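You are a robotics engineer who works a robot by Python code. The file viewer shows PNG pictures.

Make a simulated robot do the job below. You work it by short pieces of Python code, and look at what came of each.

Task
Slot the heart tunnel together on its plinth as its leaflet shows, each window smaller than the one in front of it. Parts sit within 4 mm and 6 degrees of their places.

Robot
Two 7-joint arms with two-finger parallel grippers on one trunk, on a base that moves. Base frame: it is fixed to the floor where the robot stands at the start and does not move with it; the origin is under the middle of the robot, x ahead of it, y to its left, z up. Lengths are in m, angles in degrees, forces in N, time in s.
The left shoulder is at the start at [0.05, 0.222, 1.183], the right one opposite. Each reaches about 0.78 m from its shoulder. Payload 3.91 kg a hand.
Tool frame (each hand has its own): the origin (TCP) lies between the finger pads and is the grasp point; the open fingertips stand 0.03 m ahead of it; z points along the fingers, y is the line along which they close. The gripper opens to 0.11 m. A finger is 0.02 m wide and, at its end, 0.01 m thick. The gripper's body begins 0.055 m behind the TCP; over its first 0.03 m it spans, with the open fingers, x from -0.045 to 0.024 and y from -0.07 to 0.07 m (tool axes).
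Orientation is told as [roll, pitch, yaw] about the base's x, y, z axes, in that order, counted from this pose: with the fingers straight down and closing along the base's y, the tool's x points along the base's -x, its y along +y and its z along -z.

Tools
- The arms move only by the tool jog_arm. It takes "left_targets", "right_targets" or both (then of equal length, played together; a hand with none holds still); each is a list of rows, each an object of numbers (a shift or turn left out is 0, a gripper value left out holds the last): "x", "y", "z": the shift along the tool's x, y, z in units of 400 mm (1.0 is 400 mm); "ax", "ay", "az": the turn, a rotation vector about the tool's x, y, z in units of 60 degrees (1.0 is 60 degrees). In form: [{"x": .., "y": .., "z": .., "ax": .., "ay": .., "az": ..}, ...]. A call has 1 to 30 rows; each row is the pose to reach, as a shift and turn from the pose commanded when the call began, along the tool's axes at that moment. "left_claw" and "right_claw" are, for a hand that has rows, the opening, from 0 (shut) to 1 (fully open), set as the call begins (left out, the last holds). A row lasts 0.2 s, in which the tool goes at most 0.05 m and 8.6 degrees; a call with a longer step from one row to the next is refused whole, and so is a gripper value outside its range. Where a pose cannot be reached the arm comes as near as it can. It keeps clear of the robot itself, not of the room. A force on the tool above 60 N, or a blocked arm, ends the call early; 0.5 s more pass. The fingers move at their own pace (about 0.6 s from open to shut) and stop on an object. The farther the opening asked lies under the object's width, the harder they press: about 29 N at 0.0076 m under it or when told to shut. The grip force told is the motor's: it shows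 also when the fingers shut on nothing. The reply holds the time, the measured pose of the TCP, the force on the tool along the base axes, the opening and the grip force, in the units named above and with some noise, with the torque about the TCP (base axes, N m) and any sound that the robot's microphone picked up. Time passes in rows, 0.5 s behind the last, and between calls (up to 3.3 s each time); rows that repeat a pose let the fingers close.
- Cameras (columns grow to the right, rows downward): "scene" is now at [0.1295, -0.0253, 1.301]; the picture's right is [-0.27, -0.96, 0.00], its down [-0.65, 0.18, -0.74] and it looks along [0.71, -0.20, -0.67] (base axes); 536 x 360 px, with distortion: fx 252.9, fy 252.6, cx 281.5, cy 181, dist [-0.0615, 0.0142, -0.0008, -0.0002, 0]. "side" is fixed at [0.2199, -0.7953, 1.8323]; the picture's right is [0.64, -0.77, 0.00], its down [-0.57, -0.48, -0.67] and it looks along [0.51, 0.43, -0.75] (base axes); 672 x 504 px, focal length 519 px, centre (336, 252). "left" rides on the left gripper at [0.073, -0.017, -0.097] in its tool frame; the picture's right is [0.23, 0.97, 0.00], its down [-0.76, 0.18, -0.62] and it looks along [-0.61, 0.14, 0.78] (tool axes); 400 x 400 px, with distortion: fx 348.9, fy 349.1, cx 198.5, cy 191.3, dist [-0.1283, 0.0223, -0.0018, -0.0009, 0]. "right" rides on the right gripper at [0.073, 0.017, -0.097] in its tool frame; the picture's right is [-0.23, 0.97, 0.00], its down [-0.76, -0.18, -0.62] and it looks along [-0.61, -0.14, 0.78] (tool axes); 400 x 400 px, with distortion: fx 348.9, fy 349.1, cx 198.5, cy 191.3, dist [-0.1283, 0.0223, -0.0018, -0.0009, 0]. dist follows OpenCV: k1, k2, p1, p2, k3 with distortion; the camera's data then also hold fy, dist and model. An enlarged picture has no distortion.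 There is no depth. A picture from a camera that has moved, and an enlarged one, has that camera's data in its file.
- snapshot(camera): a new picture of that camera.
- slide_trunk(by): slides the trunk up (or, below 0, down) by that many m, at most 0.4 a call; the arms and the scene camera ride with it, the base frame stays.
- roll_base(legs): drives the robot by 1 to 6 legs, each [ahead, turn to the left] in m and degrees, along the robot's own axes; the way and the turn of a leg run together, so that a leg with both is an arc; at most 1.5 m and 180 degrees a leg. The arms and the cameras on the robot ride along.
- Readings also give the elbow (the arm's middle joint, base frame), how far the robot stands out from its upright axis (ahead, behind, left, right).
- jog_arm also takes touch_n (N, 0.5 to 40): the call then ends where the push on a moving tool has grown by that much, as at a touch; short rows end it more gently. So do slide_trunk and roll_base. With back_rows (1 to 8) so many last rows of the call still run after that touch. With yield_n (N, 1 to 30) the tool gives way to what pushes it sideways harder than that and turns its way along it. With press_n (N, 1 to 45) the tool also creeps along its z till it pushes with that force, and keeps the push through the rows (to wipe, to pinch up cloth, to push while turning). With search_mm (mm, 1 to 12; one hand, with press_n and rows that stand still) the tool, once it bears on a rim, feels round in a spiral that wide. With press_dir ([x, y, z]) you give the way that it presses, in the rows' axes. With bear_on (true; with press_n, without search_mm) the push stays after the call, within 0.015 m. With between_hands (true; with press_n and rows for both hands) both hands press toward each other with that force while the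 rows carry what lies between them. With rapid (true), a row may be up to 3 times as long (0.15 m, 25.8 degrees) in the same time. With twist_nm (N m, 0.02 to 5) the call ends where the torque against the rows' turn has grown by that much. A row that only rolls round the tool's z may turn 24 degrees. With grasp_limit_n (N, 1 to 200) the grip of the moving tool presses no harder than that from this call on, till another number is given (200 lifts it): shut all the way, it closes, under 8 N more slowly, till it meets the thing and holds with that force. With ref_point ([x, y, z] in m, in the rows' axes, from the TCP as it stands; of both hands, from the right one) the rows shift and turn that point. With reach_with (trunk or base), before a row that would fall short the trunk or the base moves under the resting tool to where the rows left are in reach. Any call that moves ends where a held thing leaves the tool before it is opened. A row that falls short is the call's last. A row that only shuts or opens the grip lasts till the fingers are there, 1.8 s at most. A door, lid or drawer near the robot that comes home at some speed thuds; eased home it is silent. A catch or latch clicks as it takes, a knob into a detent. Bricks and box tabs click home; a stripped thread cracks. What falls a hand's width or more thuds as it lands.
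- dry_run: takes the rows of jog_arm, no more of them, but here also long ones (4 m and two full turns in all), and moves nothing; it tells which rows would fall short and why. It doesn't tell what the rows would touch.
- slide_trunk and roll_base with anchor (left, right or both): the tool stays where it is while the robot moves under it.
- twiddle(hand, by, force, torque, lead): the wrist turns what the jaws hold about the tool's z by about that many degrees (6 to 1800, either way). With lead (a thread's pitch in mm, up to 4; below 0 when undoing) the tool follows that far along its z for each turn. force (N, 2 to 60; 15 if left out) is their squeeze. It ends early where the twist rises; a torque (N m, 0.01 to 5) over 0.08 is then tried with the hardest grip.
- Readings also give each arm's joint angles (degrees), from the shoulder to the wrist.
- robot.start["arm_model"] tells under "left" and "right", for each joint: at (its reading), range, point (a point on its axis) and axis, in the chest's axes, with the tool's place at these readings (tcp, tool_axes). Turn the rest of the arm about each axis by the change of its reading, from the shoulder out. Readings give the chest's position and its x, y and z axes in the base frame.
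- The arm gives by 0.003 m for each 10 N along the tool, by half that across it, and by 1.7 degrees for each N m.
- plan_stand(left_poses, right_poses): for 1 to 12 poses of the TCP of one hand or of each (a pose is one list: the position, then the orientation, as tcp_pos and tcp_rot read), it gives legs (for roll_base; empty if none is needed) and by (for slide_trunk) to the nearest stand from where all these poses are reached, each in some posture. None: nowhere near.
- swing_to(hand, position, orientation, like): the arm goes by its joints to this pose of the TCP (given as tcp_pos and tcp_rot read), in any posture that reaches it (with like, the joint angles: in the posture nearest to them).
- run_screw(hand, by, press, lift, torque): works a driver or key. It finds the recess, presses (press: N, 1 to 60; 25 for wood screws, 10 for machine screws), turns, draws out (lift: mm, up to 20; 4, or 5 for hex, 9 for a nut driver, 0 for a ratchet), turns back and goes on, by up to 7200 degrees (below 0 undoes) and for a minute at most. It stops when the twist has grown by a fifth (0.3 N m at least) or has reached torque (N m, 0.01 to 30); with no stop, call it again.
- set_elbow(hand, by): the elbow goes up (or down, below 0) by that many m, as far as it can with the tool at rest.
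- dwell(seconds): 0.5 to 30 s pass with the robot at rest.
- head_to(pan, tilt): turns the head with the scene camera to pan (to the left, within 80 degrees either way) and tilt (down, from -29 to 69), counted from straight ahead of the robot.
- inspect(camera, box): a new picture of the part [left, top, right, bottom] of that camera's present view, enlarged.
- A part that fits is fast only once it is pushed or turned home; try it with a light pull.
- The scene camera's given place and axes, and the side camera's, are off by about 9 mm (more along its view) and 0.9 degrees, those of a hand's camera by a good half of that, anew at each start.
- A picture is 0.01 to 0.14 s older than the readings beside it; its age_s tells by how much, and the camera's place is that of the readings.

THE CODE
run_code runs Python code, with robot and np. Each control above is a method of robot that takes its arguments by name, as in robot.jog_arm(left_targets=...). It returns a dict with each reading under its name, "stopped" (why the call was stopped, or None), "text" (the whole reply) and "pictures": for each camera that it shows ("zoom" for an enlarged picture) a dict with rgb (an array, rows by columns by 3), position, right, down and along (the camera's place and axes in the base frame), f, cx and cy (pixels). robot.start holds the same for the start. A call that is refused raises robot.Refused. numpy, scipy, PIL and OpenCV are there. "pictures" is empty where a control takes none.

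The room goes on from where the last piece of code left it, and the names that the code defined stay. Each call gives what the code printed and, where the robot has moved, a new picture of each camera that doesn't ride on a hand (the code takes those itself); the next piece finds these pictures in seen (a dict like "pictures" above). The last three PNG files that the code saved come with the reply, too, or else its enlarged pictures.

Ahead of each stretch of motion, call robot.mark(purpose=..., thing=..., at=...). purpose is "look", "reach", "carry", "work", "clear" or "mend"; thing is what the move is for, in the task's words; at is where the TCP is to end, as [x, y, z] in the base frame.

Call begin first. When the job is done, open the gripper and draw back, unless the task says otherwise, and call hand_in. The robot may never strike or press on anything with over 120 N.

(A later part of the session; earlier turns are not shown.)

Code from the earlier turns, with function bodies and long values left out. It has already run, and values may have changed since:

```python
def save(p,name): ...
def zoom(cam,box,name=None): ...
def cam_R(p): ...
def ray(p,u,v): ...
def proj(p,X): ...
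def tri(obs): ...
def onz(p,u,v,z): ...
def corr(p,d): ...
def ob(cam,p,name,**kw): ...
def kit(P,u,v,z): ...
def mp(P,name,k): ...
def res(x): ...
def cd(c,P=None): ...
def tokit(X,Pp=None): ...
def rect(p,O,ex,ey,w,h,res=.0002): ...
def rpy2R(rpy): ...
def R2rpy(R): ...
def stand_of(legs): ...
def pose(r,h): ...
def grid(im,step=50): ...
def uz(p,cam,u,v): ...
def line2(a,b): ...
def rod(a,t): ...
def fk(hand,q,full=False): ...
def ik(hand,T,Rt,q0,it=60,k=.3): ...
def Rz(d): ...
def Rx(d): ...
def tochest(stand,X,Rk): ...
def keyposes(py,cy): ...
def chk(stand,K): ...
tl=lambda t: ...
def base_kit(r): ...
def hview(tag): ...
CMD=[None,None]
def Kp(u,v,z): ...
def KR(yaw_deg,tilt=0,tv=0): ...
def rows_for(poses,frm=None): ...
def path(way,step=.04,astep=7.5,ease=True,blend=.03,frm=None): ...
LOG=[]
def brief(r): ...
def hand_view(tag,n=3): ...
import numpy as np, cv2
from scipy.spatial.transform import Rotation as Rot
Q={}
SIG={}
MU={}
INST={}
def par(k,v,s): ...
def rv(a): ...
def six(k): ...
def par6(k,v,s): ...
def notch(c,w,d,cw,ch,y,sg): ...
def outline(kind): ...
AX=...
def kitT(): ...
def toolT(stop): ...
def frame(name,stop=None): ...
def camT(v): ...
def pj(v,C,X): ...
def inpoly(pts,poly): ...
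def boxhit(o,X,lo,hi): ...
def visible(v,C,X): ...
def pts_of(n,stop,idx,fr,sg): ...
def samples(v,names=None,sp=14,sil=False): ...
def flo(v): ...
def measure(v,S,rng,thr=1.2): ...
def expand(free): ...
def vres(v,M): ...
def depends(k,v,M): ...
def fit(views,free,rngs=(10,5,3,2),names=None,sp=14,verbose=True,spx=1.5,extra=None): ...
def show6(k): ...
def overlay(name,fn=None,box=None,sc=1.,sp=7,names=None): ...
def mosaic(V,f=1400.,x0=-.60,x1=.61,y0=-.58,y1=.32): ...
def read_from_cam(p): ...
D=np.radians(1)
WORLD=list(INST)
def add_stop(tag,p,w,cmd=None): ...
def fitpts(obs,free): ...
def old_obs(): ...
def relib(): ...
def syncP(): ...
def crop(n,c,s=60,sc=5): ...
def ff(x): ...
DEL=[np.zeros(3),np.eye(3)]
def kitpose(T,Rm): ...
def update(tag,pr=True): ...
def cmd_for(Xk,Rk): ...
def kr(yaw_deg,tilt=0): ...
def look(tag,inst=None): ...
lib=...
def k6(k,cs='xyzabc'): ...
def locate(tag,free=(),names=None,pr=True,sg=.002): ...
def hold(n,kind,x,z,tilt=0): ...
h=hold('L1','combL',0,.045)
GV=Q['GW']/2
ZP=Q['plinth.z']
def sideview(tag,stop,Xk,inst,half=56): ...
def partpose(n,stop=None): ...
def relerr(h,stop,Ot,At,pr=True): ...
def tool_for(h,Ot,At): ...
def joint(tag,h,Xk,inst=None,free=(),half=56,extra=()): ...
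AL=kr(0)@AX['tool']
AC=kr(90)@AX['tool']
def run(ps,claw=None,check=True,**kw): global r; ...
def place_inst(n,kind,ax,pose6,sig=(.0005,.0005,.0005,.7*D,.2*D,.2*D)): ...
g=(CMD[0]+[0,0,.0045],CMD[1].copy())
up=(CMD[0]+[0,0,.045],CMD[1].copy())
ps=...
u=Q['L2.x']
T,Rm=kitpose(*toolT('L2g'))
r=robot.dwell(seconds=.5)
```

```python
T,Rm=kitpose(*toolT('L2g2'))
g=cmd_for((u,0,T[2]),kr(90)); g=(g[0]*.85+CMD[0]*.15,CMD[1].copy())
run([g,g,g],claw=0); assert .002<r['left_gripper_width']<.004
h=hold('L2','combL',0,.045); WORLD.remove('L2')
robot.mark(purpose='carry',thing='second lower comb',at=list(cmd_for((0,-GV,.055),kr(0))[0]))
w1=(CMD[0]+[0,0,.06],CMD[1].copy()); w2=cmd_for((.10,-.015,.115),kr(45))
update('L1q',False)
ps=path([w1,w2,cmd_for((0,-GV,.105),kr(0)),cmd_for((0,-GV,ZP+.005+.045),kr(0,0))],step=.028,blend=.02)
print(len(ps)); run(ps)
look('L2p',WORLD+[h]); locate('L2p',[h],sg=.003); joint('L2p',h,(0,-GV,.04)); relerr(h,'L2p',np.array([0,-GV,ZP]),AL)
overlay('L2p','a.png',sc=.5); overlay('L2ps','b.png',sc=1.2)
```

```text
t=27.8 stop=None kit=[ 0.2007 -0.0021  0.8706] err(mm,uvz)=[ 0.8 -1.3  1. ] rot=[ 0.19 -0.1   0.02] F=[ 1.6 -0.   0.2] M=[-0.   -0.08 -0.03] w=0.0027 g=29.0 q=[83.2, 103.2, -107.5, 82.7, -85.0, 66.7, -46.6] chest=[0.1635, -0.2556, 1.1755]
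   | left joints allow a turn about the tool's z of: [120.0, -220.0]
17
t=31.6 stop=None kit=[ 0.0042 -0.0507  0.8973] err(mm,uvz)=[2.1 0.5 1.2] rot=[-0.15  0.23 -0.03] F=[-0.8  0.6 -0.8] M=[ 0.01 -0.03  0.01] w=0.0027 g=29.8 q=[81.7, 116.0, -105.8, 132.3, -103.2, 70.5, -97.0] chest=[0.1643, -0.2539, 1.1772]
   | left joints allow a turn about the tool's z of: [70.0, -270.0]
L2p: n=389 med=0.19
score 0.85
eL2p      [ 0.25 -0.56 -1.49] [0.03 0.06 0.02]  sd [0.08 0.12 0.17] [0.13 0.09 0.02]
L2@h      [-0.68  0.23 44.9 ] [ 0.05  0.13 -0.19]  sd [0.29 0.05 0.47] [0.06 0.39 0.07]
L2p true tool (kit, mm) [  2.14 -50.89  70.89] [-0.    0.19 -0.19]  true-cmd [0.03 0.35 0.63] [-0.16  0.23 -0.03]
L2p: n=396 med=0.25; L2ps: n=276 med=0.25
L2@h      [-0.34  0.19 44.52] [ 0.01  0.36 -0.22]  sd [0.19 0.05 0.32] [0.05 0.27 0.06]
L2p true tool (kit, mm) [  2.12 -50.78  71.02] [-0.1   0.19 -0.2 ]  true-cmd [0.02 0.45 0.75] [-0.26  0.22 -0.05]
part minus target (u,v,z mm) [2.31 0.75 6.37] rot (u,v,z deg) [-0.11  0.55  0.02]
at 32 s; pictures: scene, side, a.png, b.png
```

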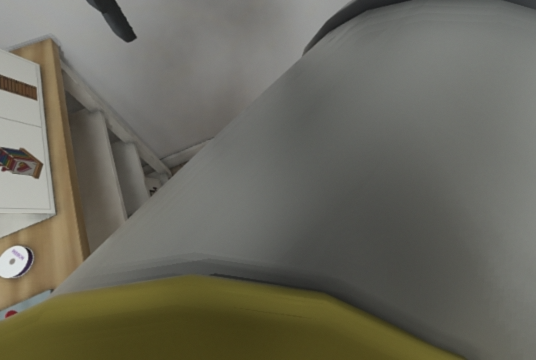

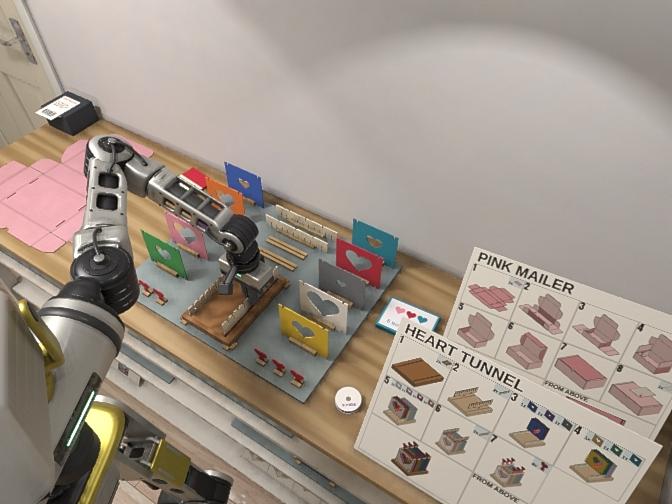

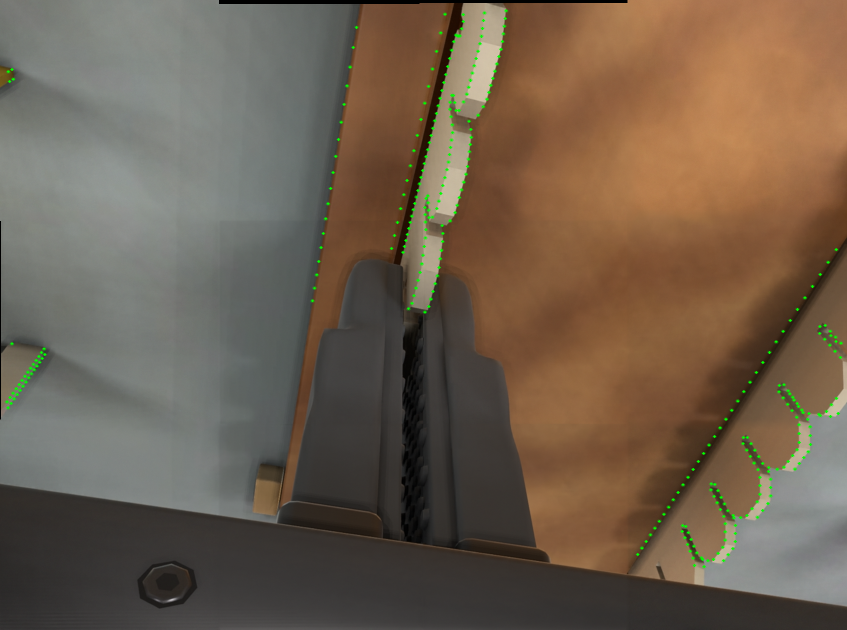

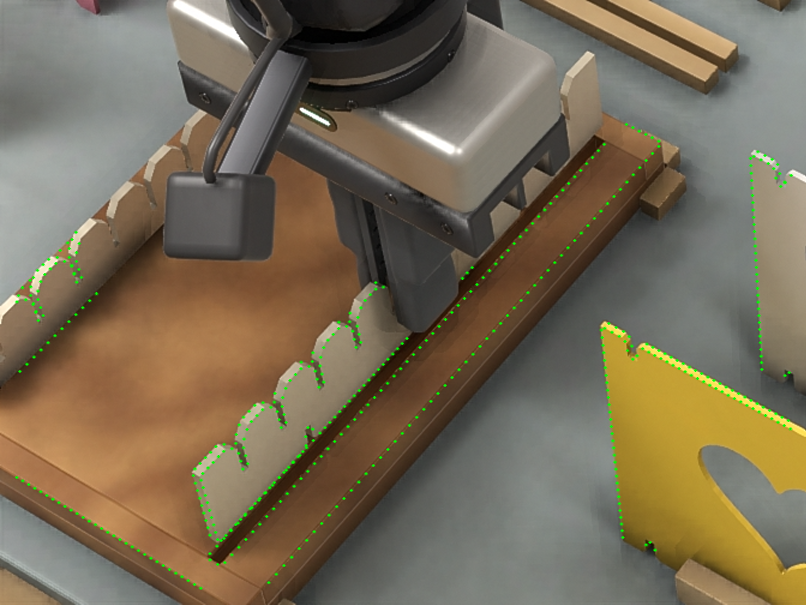

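```python
lib=lib.replace("((-.06,-.06,-.26),(.06,.06,-.1))","((-.043,-.043,-.26),(.043,.043,-.1))").replace("bx=[((-.045,-.06,-.2),(.025,.06,-.054))]","bx=[((-.025,-.059,-.105),(.025,.059,-.054)),((-.047,-.03,-.12),(0,.03,-.06))]"); relib()
def measure_held(tag,h,Ot,At,Xk,sg=.003,half=56):
    look(tag,WORLD+[h]); locate(tag,[h],sg=sg,pr=False); joint(tag,h,Xk,half=half); return relerr(h,tag,np.array(Ot,float),At)
run(path([tool_for(h,(0.0002,-GV,ZP+.002),AL)],step=.003,ease=False))
e,a=measure_held('L2q',h,(0,-GV,ZP),AL,(0,-GV,.04))
if abs(e[0])<.0012 and abs(e[1])<.0015:
    ps=[tool_for(h,(.3*e[0],-GV+.3*e[1],ZP+z),AL) for z in (.0005,-.002,-.005,-.008,-.011,-.0135)]
    run(ps,touch_n=12)
    measure_held('L2i',h,(0,-GV,ZP),AL,(0,-GV,.04)); overlay('L2is','b.png',sc=1.2)
```

```text
t=32.5 stop=None kit=[-0.0004 -0.051   0.8931] err(mm,uvz)=[0.1 1.1 1.4] rot=[-0.07  0.08 -0.01] F=[-0.6 -0.5 -0.4] M=[-0.02 -0.02  0.01] w=0.0027 g=28.8 q=[81.1, 115.5, -106.7, 133.1, -105.2, 69.6, -95.1] chest=[0.1643, -0.2538, 1.1772]
   | left joints allow a turn about the tool's z of: [80.0, -270.0]
L2q: n=385 med=0.24; L2qs: n=274 med=0.20
L2@h      [-0.33  0.19 44.38] [-0.03  0.35 -0.23]  sd [0.16 0.04 0.29] [0.05 0.2  0.05]
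L2q true tool (kit, mm) [ -1.48 -51.34  66.57] [ 0.13 -0.49 -0.16]  true-cmd [-1.05  0.73  0.68] [-0.14  0.09  0.02]
part minus target (u,v,z mm) [-0.78  0.37  2.08] rot (u,v,z deg) [ 0.16 -0.15  0.07]
t=34.1 stop=None kit=[ 0.0005 -0.0517  0.8811] err(mm,uvz)=[0.3 0.5 4.9] rot=[0.29 0.03 0.16] F=[-0.1  4.7 10.6] M=[ 0.05  0.22 -0.02] w=0.0027 g=29.3 q=[80.2, 113.8, -108.5, 131.6, -106.4, 67.4, -94.3] chest=[0.163, -0.2547, 1.1771]
   | left joints allow a turn about the tool's z of: [80.0, -270.0]
L2i: n=277 med=0.22; L2is: n=230 med=0.22
L2@h      [-0.49  0.26 44.64] [-0.08  0.36 -0.18]  sd [0.2  0.1  0.34] [0.17 0.25 0.06]
L2i true tool (kit, mm) [ -0.42 -52.06  54.76] [ 0.33 -0.32 -0.17]  true-cmd [-0.64  0.14  4.44] [0.23 0.11 0.08]
part minus target (u,v,z mm) [  0.32  -0.12 -10.  ] rot (u,v,z deg) [0.42 0.04 0.02]
at 34 s; pictures: scene, side, b.png
```

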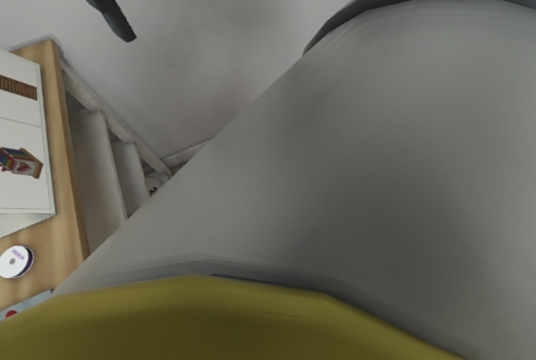

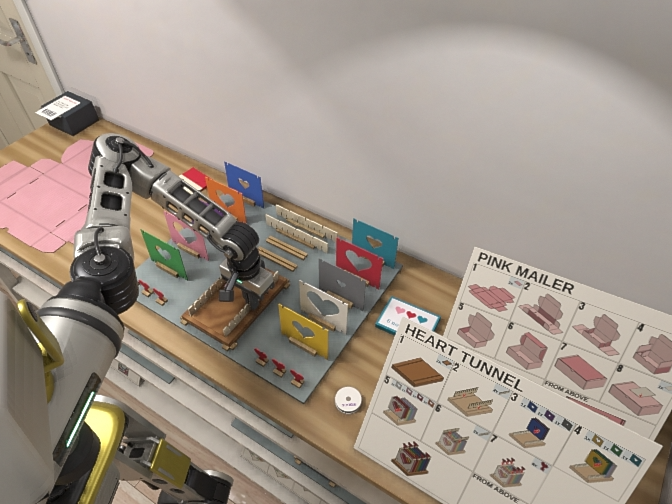

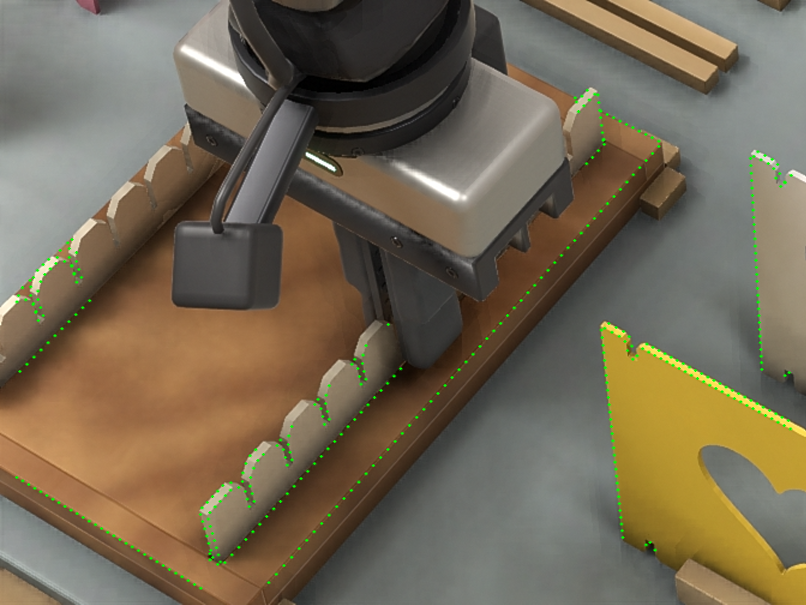

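```python
place_inst('L2','combL','long',[0,-GV,ZP-.01,0,0,0])
def setdel(u=0,v=0,z=.001,ru=0,rv_=-.2,rz=0):
    RK=kitT()[1]; DEL[:]=[RK@np.array([u,v,z]),rv(RK@np.radians([ru,rv_,rz]))]
GD=.020
def grasp_pose(n,tilt=0,dv=0):
    gd=GD if abs(tilt)<5 else .017
    Rt=kr(90,tilt); tip=np.array([Q[n+'.x']+.0003,Q[n+'.y']+dv,Q['H']-gd]); return tip-.03*Rt[:,2],Rt
robot.mark(purpose='clear',thing='second lower comb',at=list(CMD[0]+[0,0,.05]))
g=(CMD[0]+[0,0,.0035],CMD[1].copy()); up=(CMD[0]+[0,0,.065],CMD[1].copy())
setdel(.002,0.0005,.001)
X,Rt=grasp_pose('gray')
robot.mark(purpose='reach',thing='grey plate',at=list(cmd_for(X,Rt)[0]))
ps=[g,g]+path([up,cmd_for((.06,-.11,.18),kr(45)),cmd_for(X+[0,0,.055],Rt),cmd_for(X,Rt)],step=.035,blend=.03,frm=g)
print(len(ps)); run(ps,claw=.026)
look('gray_g'); locate('gray_g',sg=.003); joint('gray_g',None,(0,0,.04),free=['L1@p','L2@p']); overlay('gray_g','a.png',sc=.6); overlay('gray_gs','b.png',sc=1.2)
print(X)
```

```text
19
t=38.3 stop=None kit=[ 0.1368 -0.2076  0.9487] err(mm,uvz)=[-0.3  0.   2.5] rot=[ 0.   -0.1   0.12] F=[0.8 0.7 1. ] M=[-0.02  0.   -0.04] w=0.0256 g=0.2 q=[77.7, 81.5, -84.0, 90.6, -91.8, 84.0, -15.7] chest=[0.1649, -0.2547, 1.1789]
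   | left joints allow a turn about the tool's z of: [150.0, -180.0]
gray_g: n=502 med=0.33
score 0.9
egray_g   [ 3.06 -1.93  0.38] [-0.01 -0.25  0.21]  sd [0.02 0.05 0.05] [0.03 0.03 0.01]
gray_g true tool (kit, mm) [ 138.23 -208.75  122.46] [-0.16 -0.11 90.  ]  true-cmd [ 1.14 -1.13  2.13] [ 0.11 -0.36  0.  ]
gray_g: n=501 med=0.32; gray_gs: n=445 med=0.25
L1@p      [ 0.32 51.49 10.32] [-0.22  0.05 -0.04]  sd [0.22 0.34 0.4 ] [0.51 0.14 0.09]
L2@p      [  0.2  -51.56  10.14] [-0.03  0.03 -0.02]  sd [0.24 0.33 0.41] [0.51 0.15 0.09]
gray_g true tool (kit, mm) [ 138.23 -208.75  122.46] [-0.16 -0.11 90.  ]  true-cmd [ 1.14 -1.13  2.13] [ 0.11 -0.36  0.  ]
[ 0.1391 -0.2071  0.1213]
at 38 s; pictures: scene, side, a.png, b.png
```

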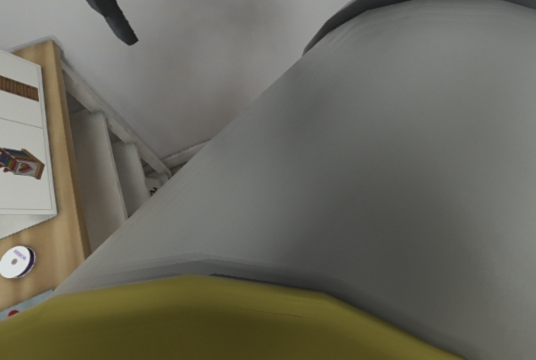

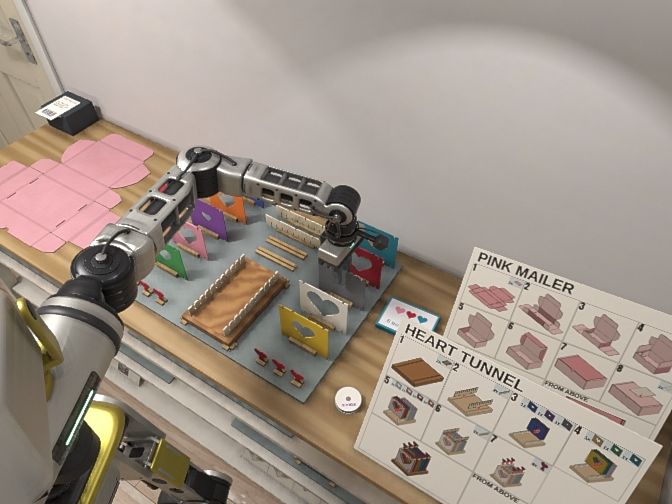

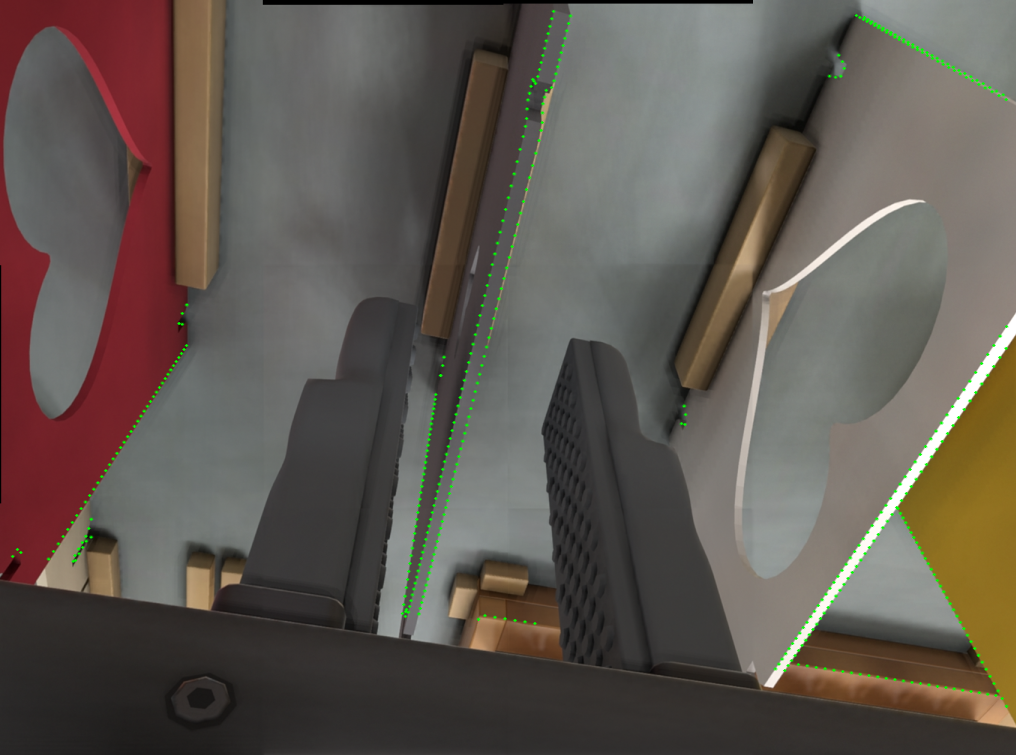

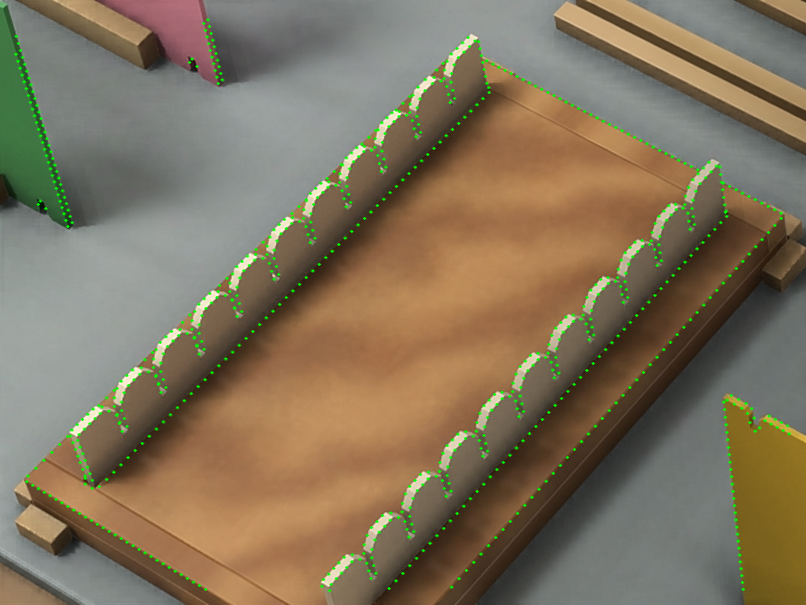

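```python
def grip(n,tag,kind,X,wr=(.0012,.003),tilt=0):
    T,Rm=kitpose(*toolT(tag)); du=X[0]-T[0]; assert abs(du)<.006 and np.linalg.norm(T-X)<.008,(T,X)
    g=(CMD[0]+kitT()[1]@np.array([.85*du,0,0]),CMD[1].copy()); run([g,g,g],claw=0); assert wr[0]<r['left_gripper_width']<wr[1]
    O=np.array([T[0],Q[n+'.y'],Q[n+'.z']]); loc=Rm.T@(O-T); Rrel=Rm.T@kr(90); ang=Rot.from_matrix(Rrel).as_rotvec(degrees=True)[1]
    h=hold(n,kind,loc[0],loc[2],ang); WORLD.remove(n)
    for c,v in zip('yac',(.00022,0,-.2*D)): Q[h+'.'+c]=MU[h+'.'+c]=v
    SIG[h+'.a']=.25*D; SIG[h+'.c']=.2*D; SIG[h+'.b']=.3*D
    print('held at',np.round(loc*1000,1),round(ang,2)); return h
def slot(i): return (4.5-i)*Q['p']+.00025     # i=0 is the rearmost
def tool_k(h,Ot,At):
    k=six(h); A=rv(k[3:])@INST[h].get('R',np.eye(3))@AX['tool']; Rt=At@A.T; return np.array(Ot)-Rt@k[:3],Rt
ZT=ZP-.01+Q['CH']    # top of the lower combs
h=grip('gray','gray_g','plate',X)
robot.mark(purpose='carry',thing='grey plate',at=list(tool_for(h,(slot(0),0,ZP),AC)[0]))
w1=(CMD[0]+[0,0,.035],CMD[1].copy()); setdel(.001,0,.001)
ps=path([w1,tool_for(h,(.137,-.15,.068),AC),tool_for(h,(.12,-.03,.072),AC),tool_for(h,(slot(0),0,.072),AC),tool_for(h,(slot(0),0,ZT+.004),AC)],step=.028,blend=.02)
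print(len(ps)); run(ps)
e,a=measure_held('gray_p',h,(slot(0),0,ZT),AC,(slot(0),0,.09)); overlay('gray_p','a.png',sc=.6); overlay('gray_ps','b.png',sc=1.2)
```

```text
t=39.3 stop=None kit=[ 0.1377 -0.2074  0.9482] err(mm,uvz)=[-0.1  0.2  2. ] rot=[ 0.   -0.1   0.02] F=[0.1 0.3 0.4] M=[-0.03  0.   -0.02] w=0.001 g=29.0 q=[77.7, 81.4, -83.9, 90.3, -91.8, 84.0, -15.9] chest=[0.1649, -0.2547, 1.1789]
   | left joints allow a turn about the tool's z of: [150.0, -180.0]
Traceback (most recent call last):
  File "code47", line 14, in <module>
    h=grip('gray','gray_g','plate',X)
  File "code47", line 4, in grip
    g=(CMD[0]+kitT()[1]@np.array([.85*du,0,0]),CMD[1].copy()); run([g,g,g],claw=0); assert wr[0]<r['left_gripper_width']<wr[1]
                                                                                           ^^^^^^^^^^^^^^^^^^^^^^^^^^^^^^^^^^^
AssertionError
at 39 s; pictures: scene, side
```

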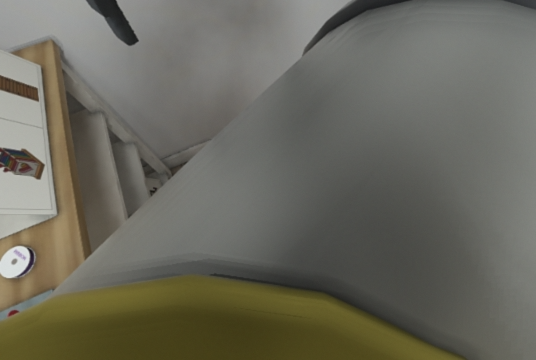

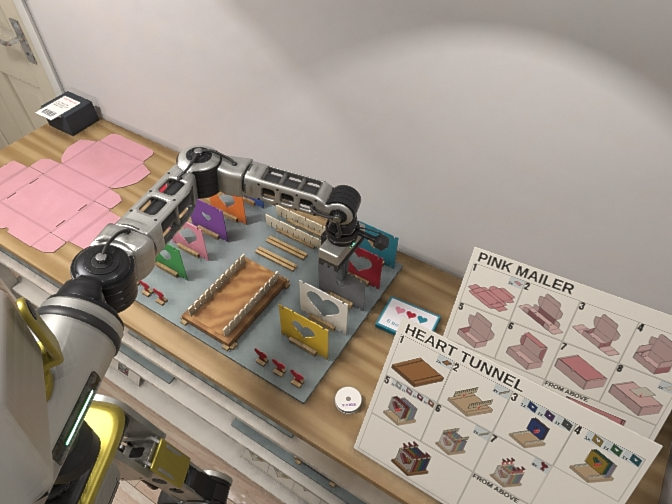

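```python
def mkheld(n,tag,kind):
    T,Rm=kitpose(*toolT(tag)); O=np.array([T[0],Q[n+'.y'],Q[n+'.z']]); loc=Rm.T@(O-T); Rrel=Rm.T@kr(90); ang=Rot.from_matrix(Rrel).as_rotvec(degrees=True)[1]
    h=hold(n,kind,loc[0],loc[2],ang); WORLD.remove(n)
    for c,v in zip('yac',(.00022,0,-.2*D)): Q[h+'.'+c]=MU[h+'.'+c]=v
    SIG[h+'.a']=.3*D; SIG[h+'.c']=.2*D; SIG[h+'.b']=.3*D
    print('held at',np.round(loc*1000,1),round(ang,2)); return h
def grip(n,tag,kind,X,wr=(.0005,.003)):
    T,Rm=kitpose(*toolT(tag)); du=X[0]-T[0]; assert abs(du)<.006 and np.linalg.norm(T-X)<.008,(T,X)
    g=(CMD[0]+kitT()[1]@np.array([.85*du,0,0]),CMD[1].copy()); run([g,g,g],claw=0); h=mkheld(n,tag,kind); assert wr[0]<r['left_gripper_width']<wr[1]; return h
h=mkheld('gray','gray_g','plate')
look('gray_c',WORLD+[h]); locate('gray_c',[h]); overlay('gray_c','a.png',sc=.6)
```

```text
held at [ -1.4   0.3 122.5] 0.11
gray_c: n=430 med=0.35
score 0.86
egray_c   [ 2.58 -1.26  0.81] [-0.22 -0.23  0.19]  sd [0.11 0.1  0.13] [0.05 0.04 0.04]
gray@h    [ -1.76   0.42 122.82] [-0.04  0.01 -0.22]  sd [0.5  0.11 0.75] [0.05 0.25 0.07]
gray_c true tool (kit, mm) [ 139.8  -208.95  123.12] [-0.07  0.08 90.1 ]  true-cmd [ 1.98 -1.33  2.8 ] [-0.08 -0.27  0.1 ]
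at 39 s; pictures: a.png
```

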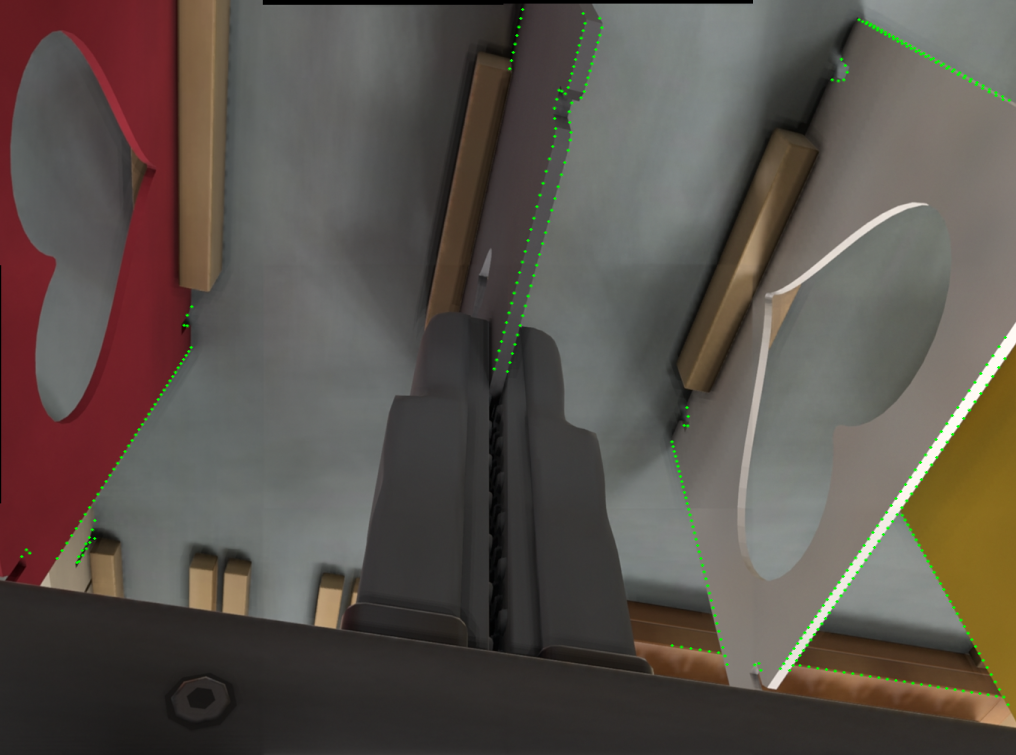

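```python
robot.mark(purpose='carry',thing='grey plate',at=list(tool_for(h,(slot(0),0,ZP),AC)[0]))
w1=(CMD[0]+[0,0,.035],CMD[1].copy()); setdel(.001,0,.001)
ps=path([w1,tool_for(h,(.137,-.15,.068),AC),tool_for(h,(.12,-.03,.072),AC),tool_for(h,(slot(0),0,.072),AC),tool_for(h,(slot(0),0,ZT+.004),AC)],step=.028,blend=.02)
print(len(ps)); run(ps)
e,a=measure_held('gray_p',h,(slot(0),0,ZT),AC,(slot(0),0,.09)); overlay('gray_p','a.png',sc=.6); overlay('gray_ps','b.png',sc=1.2)
```

```text
12
t=42.0 stop=None kit=[ 0.0809 -0.0024  0.9984] err(mm,uvz)=[-0.6 -0.4  0.3] rot=[-0.12 -0.06  0.23] F=[-0.5 -0.9 -0.8] M=[-0.01  0.    0.02] w=0.001 g=29.2 q=[82.4, 123.5, -83.7, 119.0, -86.3, 88.0, -29.2] chest=[0.1639, -0.2545, 1.1769]
   | left joints allow a turn about the tool's z of: [140.0, -200.0]
gray_p: n=674 med=0.31; gray_ps: n=402 med=0.20
gray@h    [ -1.45   0.32 121.81] [-0.08  0.05 -0.24]  sd [0.18 0.04 0.21] [0.03 0.11 0.05]
gray_p true tool (kit, mm) [ 81.16  -2.45 174.67] [-0.    0.09 89.78]  true-cmd [-0.28 -0.44  2.4 ] [-0.21 -0.16  0.  ]
part minus target (u,v,z mm) [-1.27 -1.2   6.41] rot (u,v,z deg) [-0.25  0.07  0.02]
at 42 s; pictures: scene, side, a.png, b.png
```

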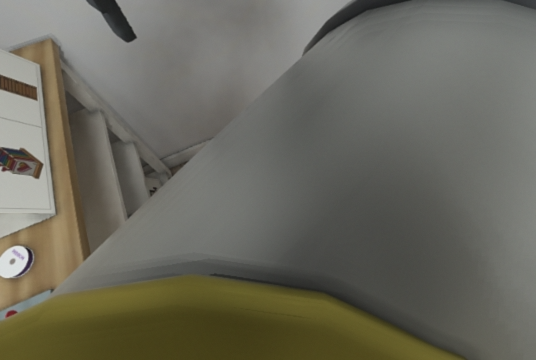

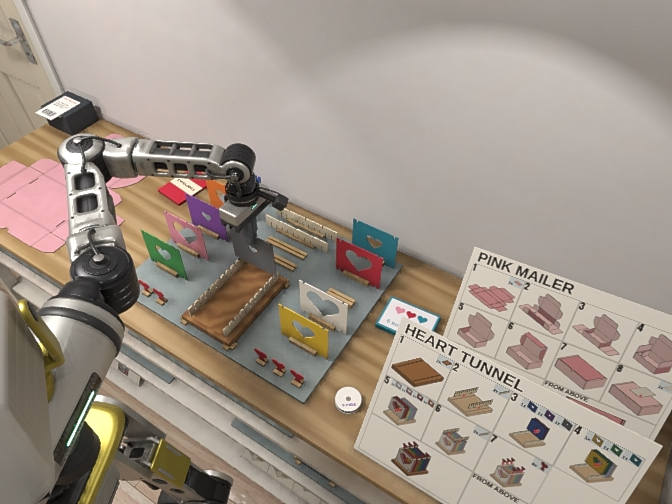

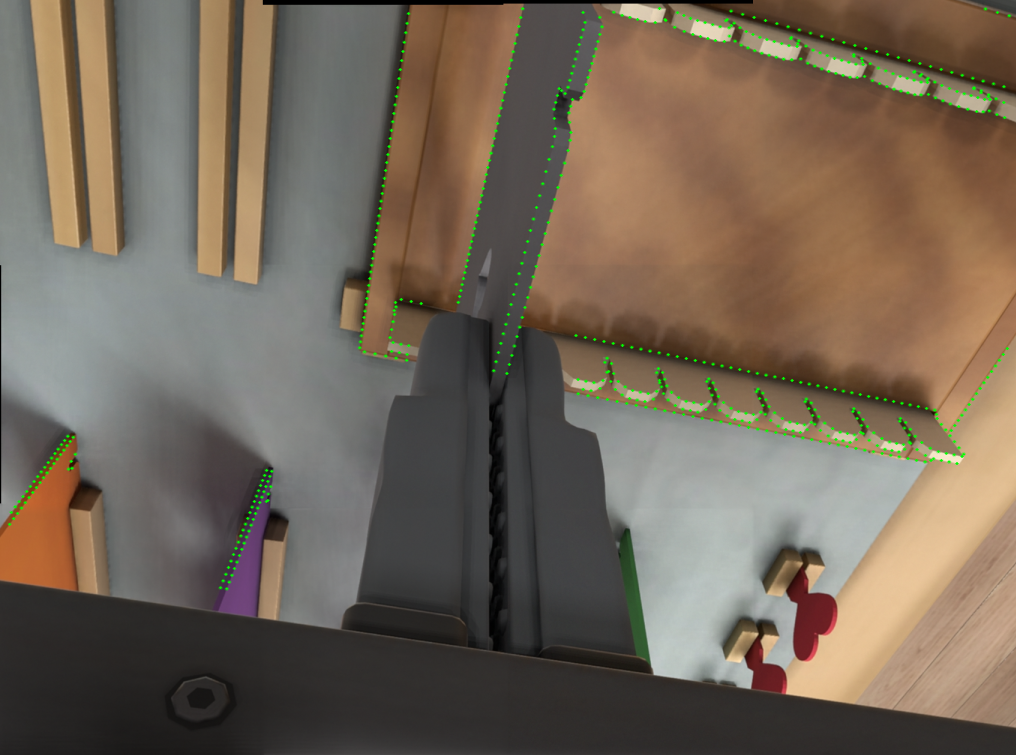

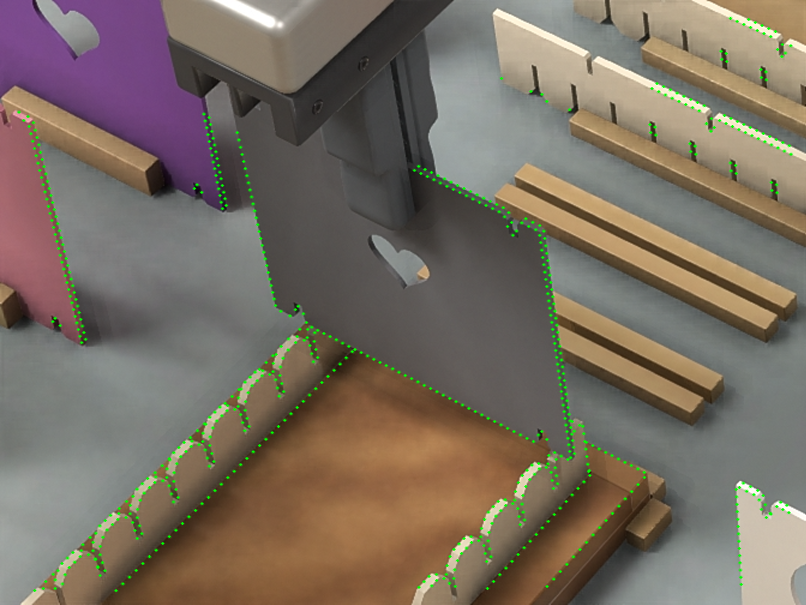

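```python
def insert_plate(h,i,z_from,touch=9,over=.0028,du=0,dv=0):
    zs=list(np.arange(z_from-.004,ZP+.002,-.005))+[ZP,ZP-over]
    run([tool_for(h,(slot(i)+du,dv,z),AC) for z in zs],touch_n=touch)
insert_plate(h,0,ZT+e[2])
e,a=measure_held('gray_i',h,(slot(0),0,ZP),AC,(slot(0),0,.07)); overlay('gray_is','b.png',sc=1.2)
```

```text
t=43.8 stop=None kit=[ 0.0833 -0.0014  0.9683] err(mm,uvz)=[ 0.8 -0.   5.7] rot=[-0.07 -0.08  0.16] F=[-0.3  1.5  8.3] M=[-0.29  0.07 -0.05] w=0.001 g=29.1 q=[82.8, 122.8, -90.8, 118.4, -89.9, 82.4, -29.3] chest=[0.1622, -0.2548, 1.1784]
   | left joints allow a turn about the tool's z of: [140.0, -200.0]
gray_i: n=630 med=0.22; gray_is: n=367 med=0.29
gray@h    [ -2.09   0.64 122.22] [-0.21 -0.11 -0.18]  sd [0.2  0.04 0.2 ] [0.03 0.12 0.05]
gray_i true tool (kit, mm) [ 82.91  -2.39 142.83] [-0.05 -0.33 89.76]  true-cmd [ 0.36 -1.05  6.11] [-0.04 -0.14  0.  ]
part minus target (u,v,z mm) [0.28 0.41 0.5 ] rot (u,v,z deg) [ 0.33  0.16 -0.06]
at 44 s; pictures: scene, side, b.png
```

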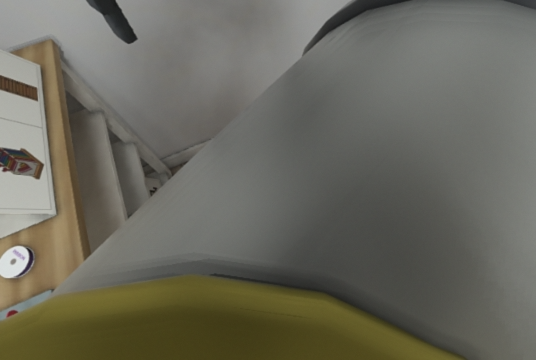

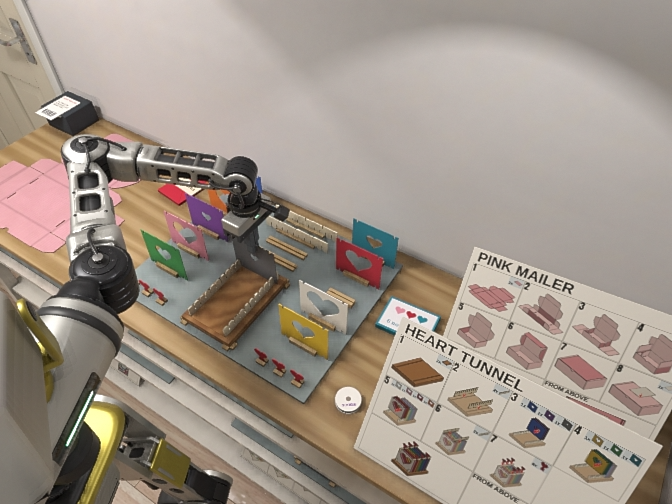

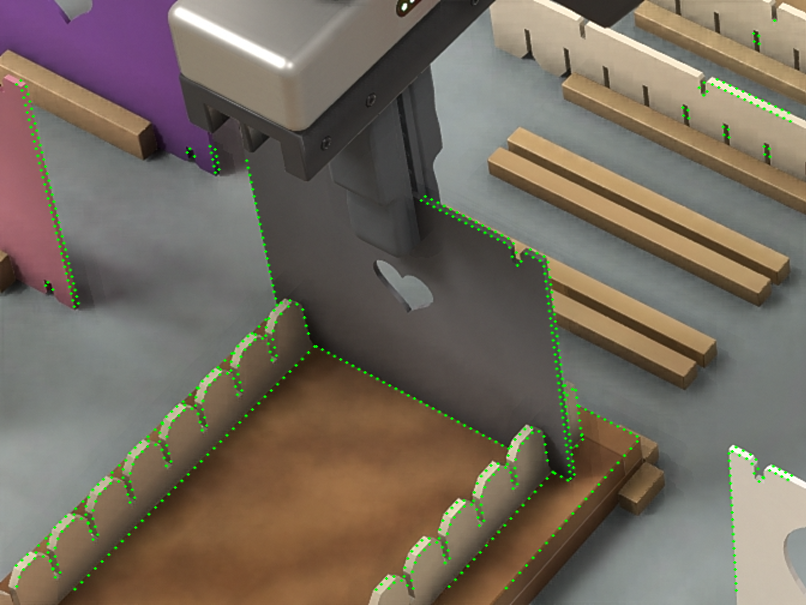

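```python
def placed_plate(n,i):
    m=place_inst(n,'plate','cross',[slot(i),0,ZP+.0002,0,0,0],sig=(.0003,.0004,.001,.3*D,1.*D,.2*D)); return m
def check_placed(tag,ms,Xk=(0,0,.08),half=56,fn='b.png',sc=1.2):
    sideview(tag+'c',tag,Xk,WORLD,half)
    for m in ms: coarse([tag+'c',tag],[m+'.b'],[1.*D],[m],Rg=40,N=300)
    fit([tag+'c',tag],list(ms),rngs=(4,3,2),names=list(ms),sp=8)
    for m in ms: show6(m)
    if fn: overlay(tag+'c',fn,sc=sc)
placed_plate('gray',0)
robot.mark(purpose='clear',thing='grey plate',at=list(CMD[0]+[0,0,.045]))
g=(CMD[0]+[0,0,.003],CMD[1].copy()); up=(CMD[0]+[0,0,.05],CMD[1].copy())
setdel(.001,0.0005,.002)
X,Rt=grasp_pose('purple')
robot.mark(purpose='reach',thing='purple plate',at=list(cmd_for(X,Rt)[0]))
ps=[g,g]+path([up,cmd_for(X+[0,0,.058],Rt),cmd_for(X,Rt)],step=.035,blend=.03,frm=g)
print(len(ps)); run(ps,claw=.026)
look('purple_g'); locate('purple_g',sg=.003); check_placed('purple_g',['gray@p']); overlay('purple_g','a.png',sc=.5)
print(X)
```

```text
13
t=46.8 stop=None kit=[0.1377 0.2062 0.9467] err(mm,uvz)=[-0.3 -0.2  1.5] rot=[ 0.1  -0.   -0.18] F=[-0.8  0.7  0.1] M=[0.02 0.05 0.04] w=0.0259 g=0.1 q=[89.5, 137.1, -98.0, 90.0, -89.7, 81.9, -72.1] chest=[0.1638, -0.2551, 1.1791]
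   | left joints allow a turn about the tool's z of: [100.0, -240.0]
purple_g: n=464 med=0.26
score 0.91
epurple_g [0.99 2.68 0.72] [ 0.04 -0.24  0.08]  sd [0.02 0.06 0.05] [0.04 0.03 0.02]
purple_g true tool (kit, mm) [138.1  207.35 122.25] [-0.09 -0.18 89.83]  true-cmd [0.12 0.93 2.93] [ 0.18 -0.29 -0.17]
purple_gc: n=134 med=0.12; purple_g: n=0 med=0.00
gray@p    [82.2   0.07 21.09] [ 0.03 -0.17 -0.02]  sd [0.23 0.26 0.42] [0.14 0.09 0.09]
[0.139  0.2069 0.1213]
at 47 s; pictures: scene, side, b.png, a.png
```

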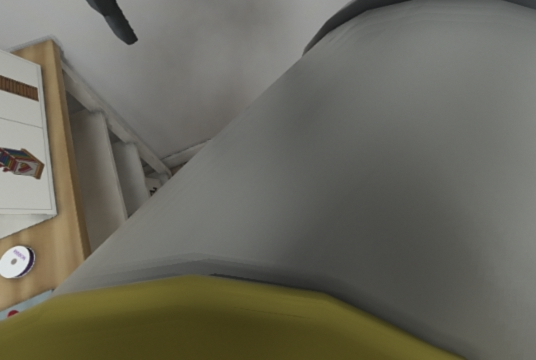

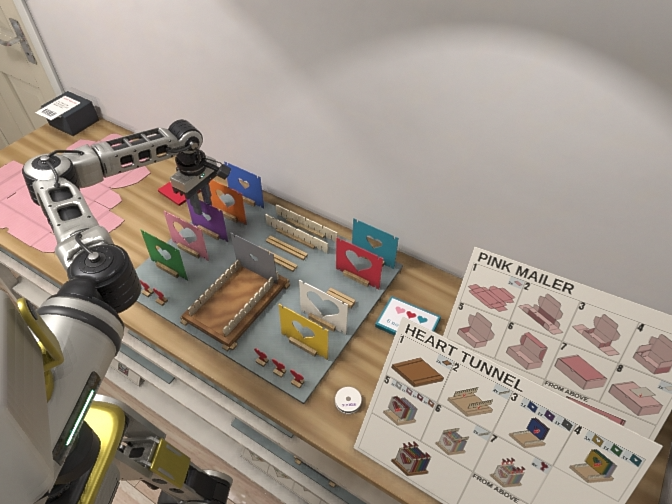

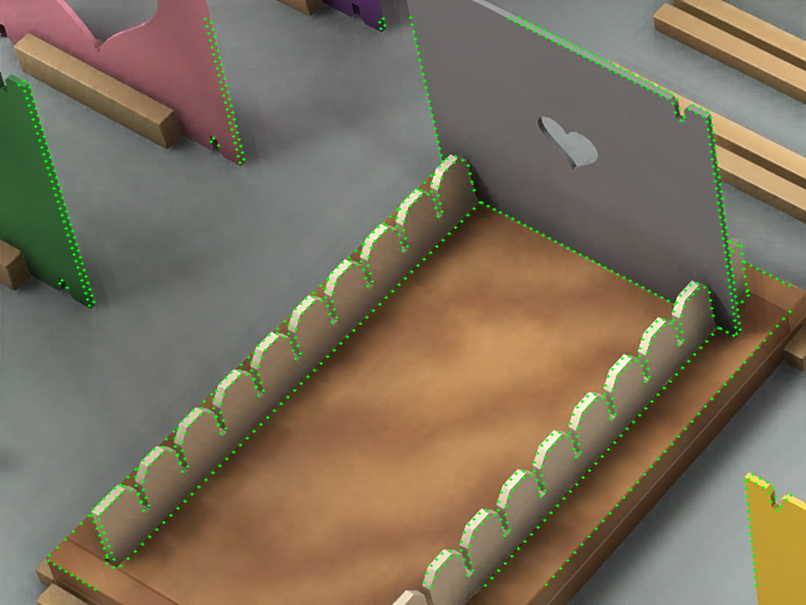

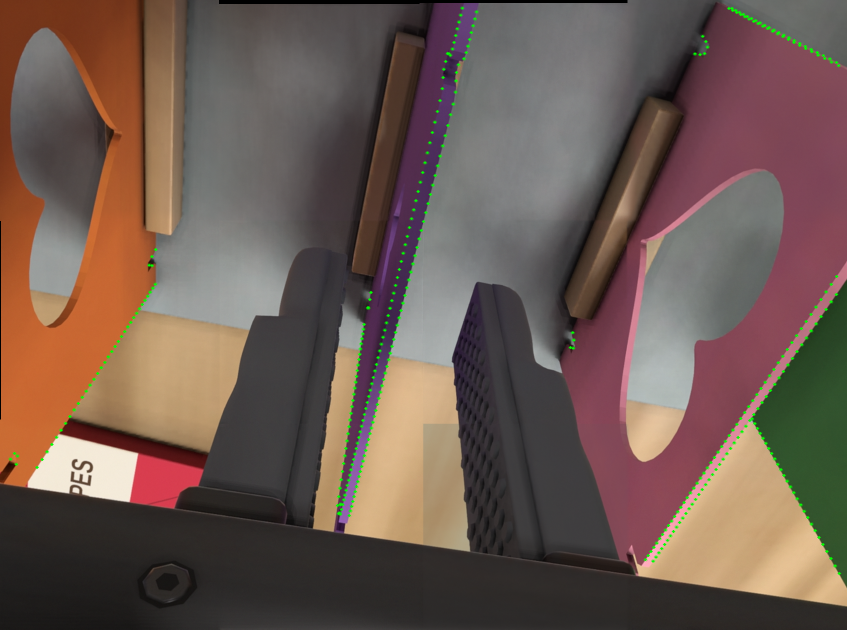

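```python
h=grip('purple','purple_g','plate',X)
robot.mark(purpose='carry',thing='purple plate',at=list(tool_for(h,(slot(1),0,ZP),AC)[0]))
w1=(CMD[0]+[0,0,.035],CMD[1].copy()); setdel(.0,-.0003,.0024)
ps=path([w1,tool_for(h,(.135,.06,.152),AC),tool_for(h,(slot(1)-.002,0,.155),AC),tool_for(h,(slot(1),0,ZT+.004),AC)],step=.03,blend=.025)
print(len(ps)); run(ps)
e,a=measure_held('purple_p',h,(slot(1),0,ZT),AC,(slot(1),0,.09)); overlay('purple_p','a.png',sc=.5); overlay('purple_ps','b.png',sc=1.2)
```

```text
t=47.8 stop=None kit=[0.1387 0.2065 0.9462] err(mm,uvz)=[0. 0. 1.] rot=[ 0.1  -0.   -0.18] F=[0.3 0.2 1.5] M=[-0.01  0.04 -0.03] w=0.0011 g=28.8 q=[89.5, 136.8, -98.0, 89.5, -89.6, 81.9, -72.3] chest=[0.1636, -0.2552, 1.1791]
   | left joints allow a turn about the tool's z of: [100.0, -240.0]
held at [  0.8   0.2 122.2] 0.18
16
t=51.5 stop=None kit=[ 0.0663 -0.0006  0.9974] err(mm,uvz)=[ 2.1 -1.3  1.3] rot=[-0.08 -0.    0.02] F=[ 0.2 -0.5 -0.1] M=[ 0.02 -0.05  0.02] w=0.0011 g=28.8 q=[69.9, 126.9, -78.6, 122.6, -82.5, 79.7, -28.6] chest=[0.1644, -0.2543, 1.1776]
   | left joints allow a turn about the tool's z of: [140.0, -200.0]
purple_p: n=724 med=0.28; purple_ps: n=437 med=0.21
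purple@h  [  0.96   0.35 121.34] [-0.1  -0.01 -0.24]  sd [0.18 0.03 0.17] [0.03 0.11 0.05]
purple_p true tool (kit, mm) [ 64.6   -0.45 173.98] [-0.12 -0.17 89.76]  true-cmd [ 0.46 -1.19  3.68] [-0.01 -0.32 -0.04]
part minus target (u,v,z mm) [ 0.57 -1.05  6.18] rot (u,v,z deg) [-0.   -0.02 -0.01]
at 51 s; pictures: scene, side, a.png, b.png
```

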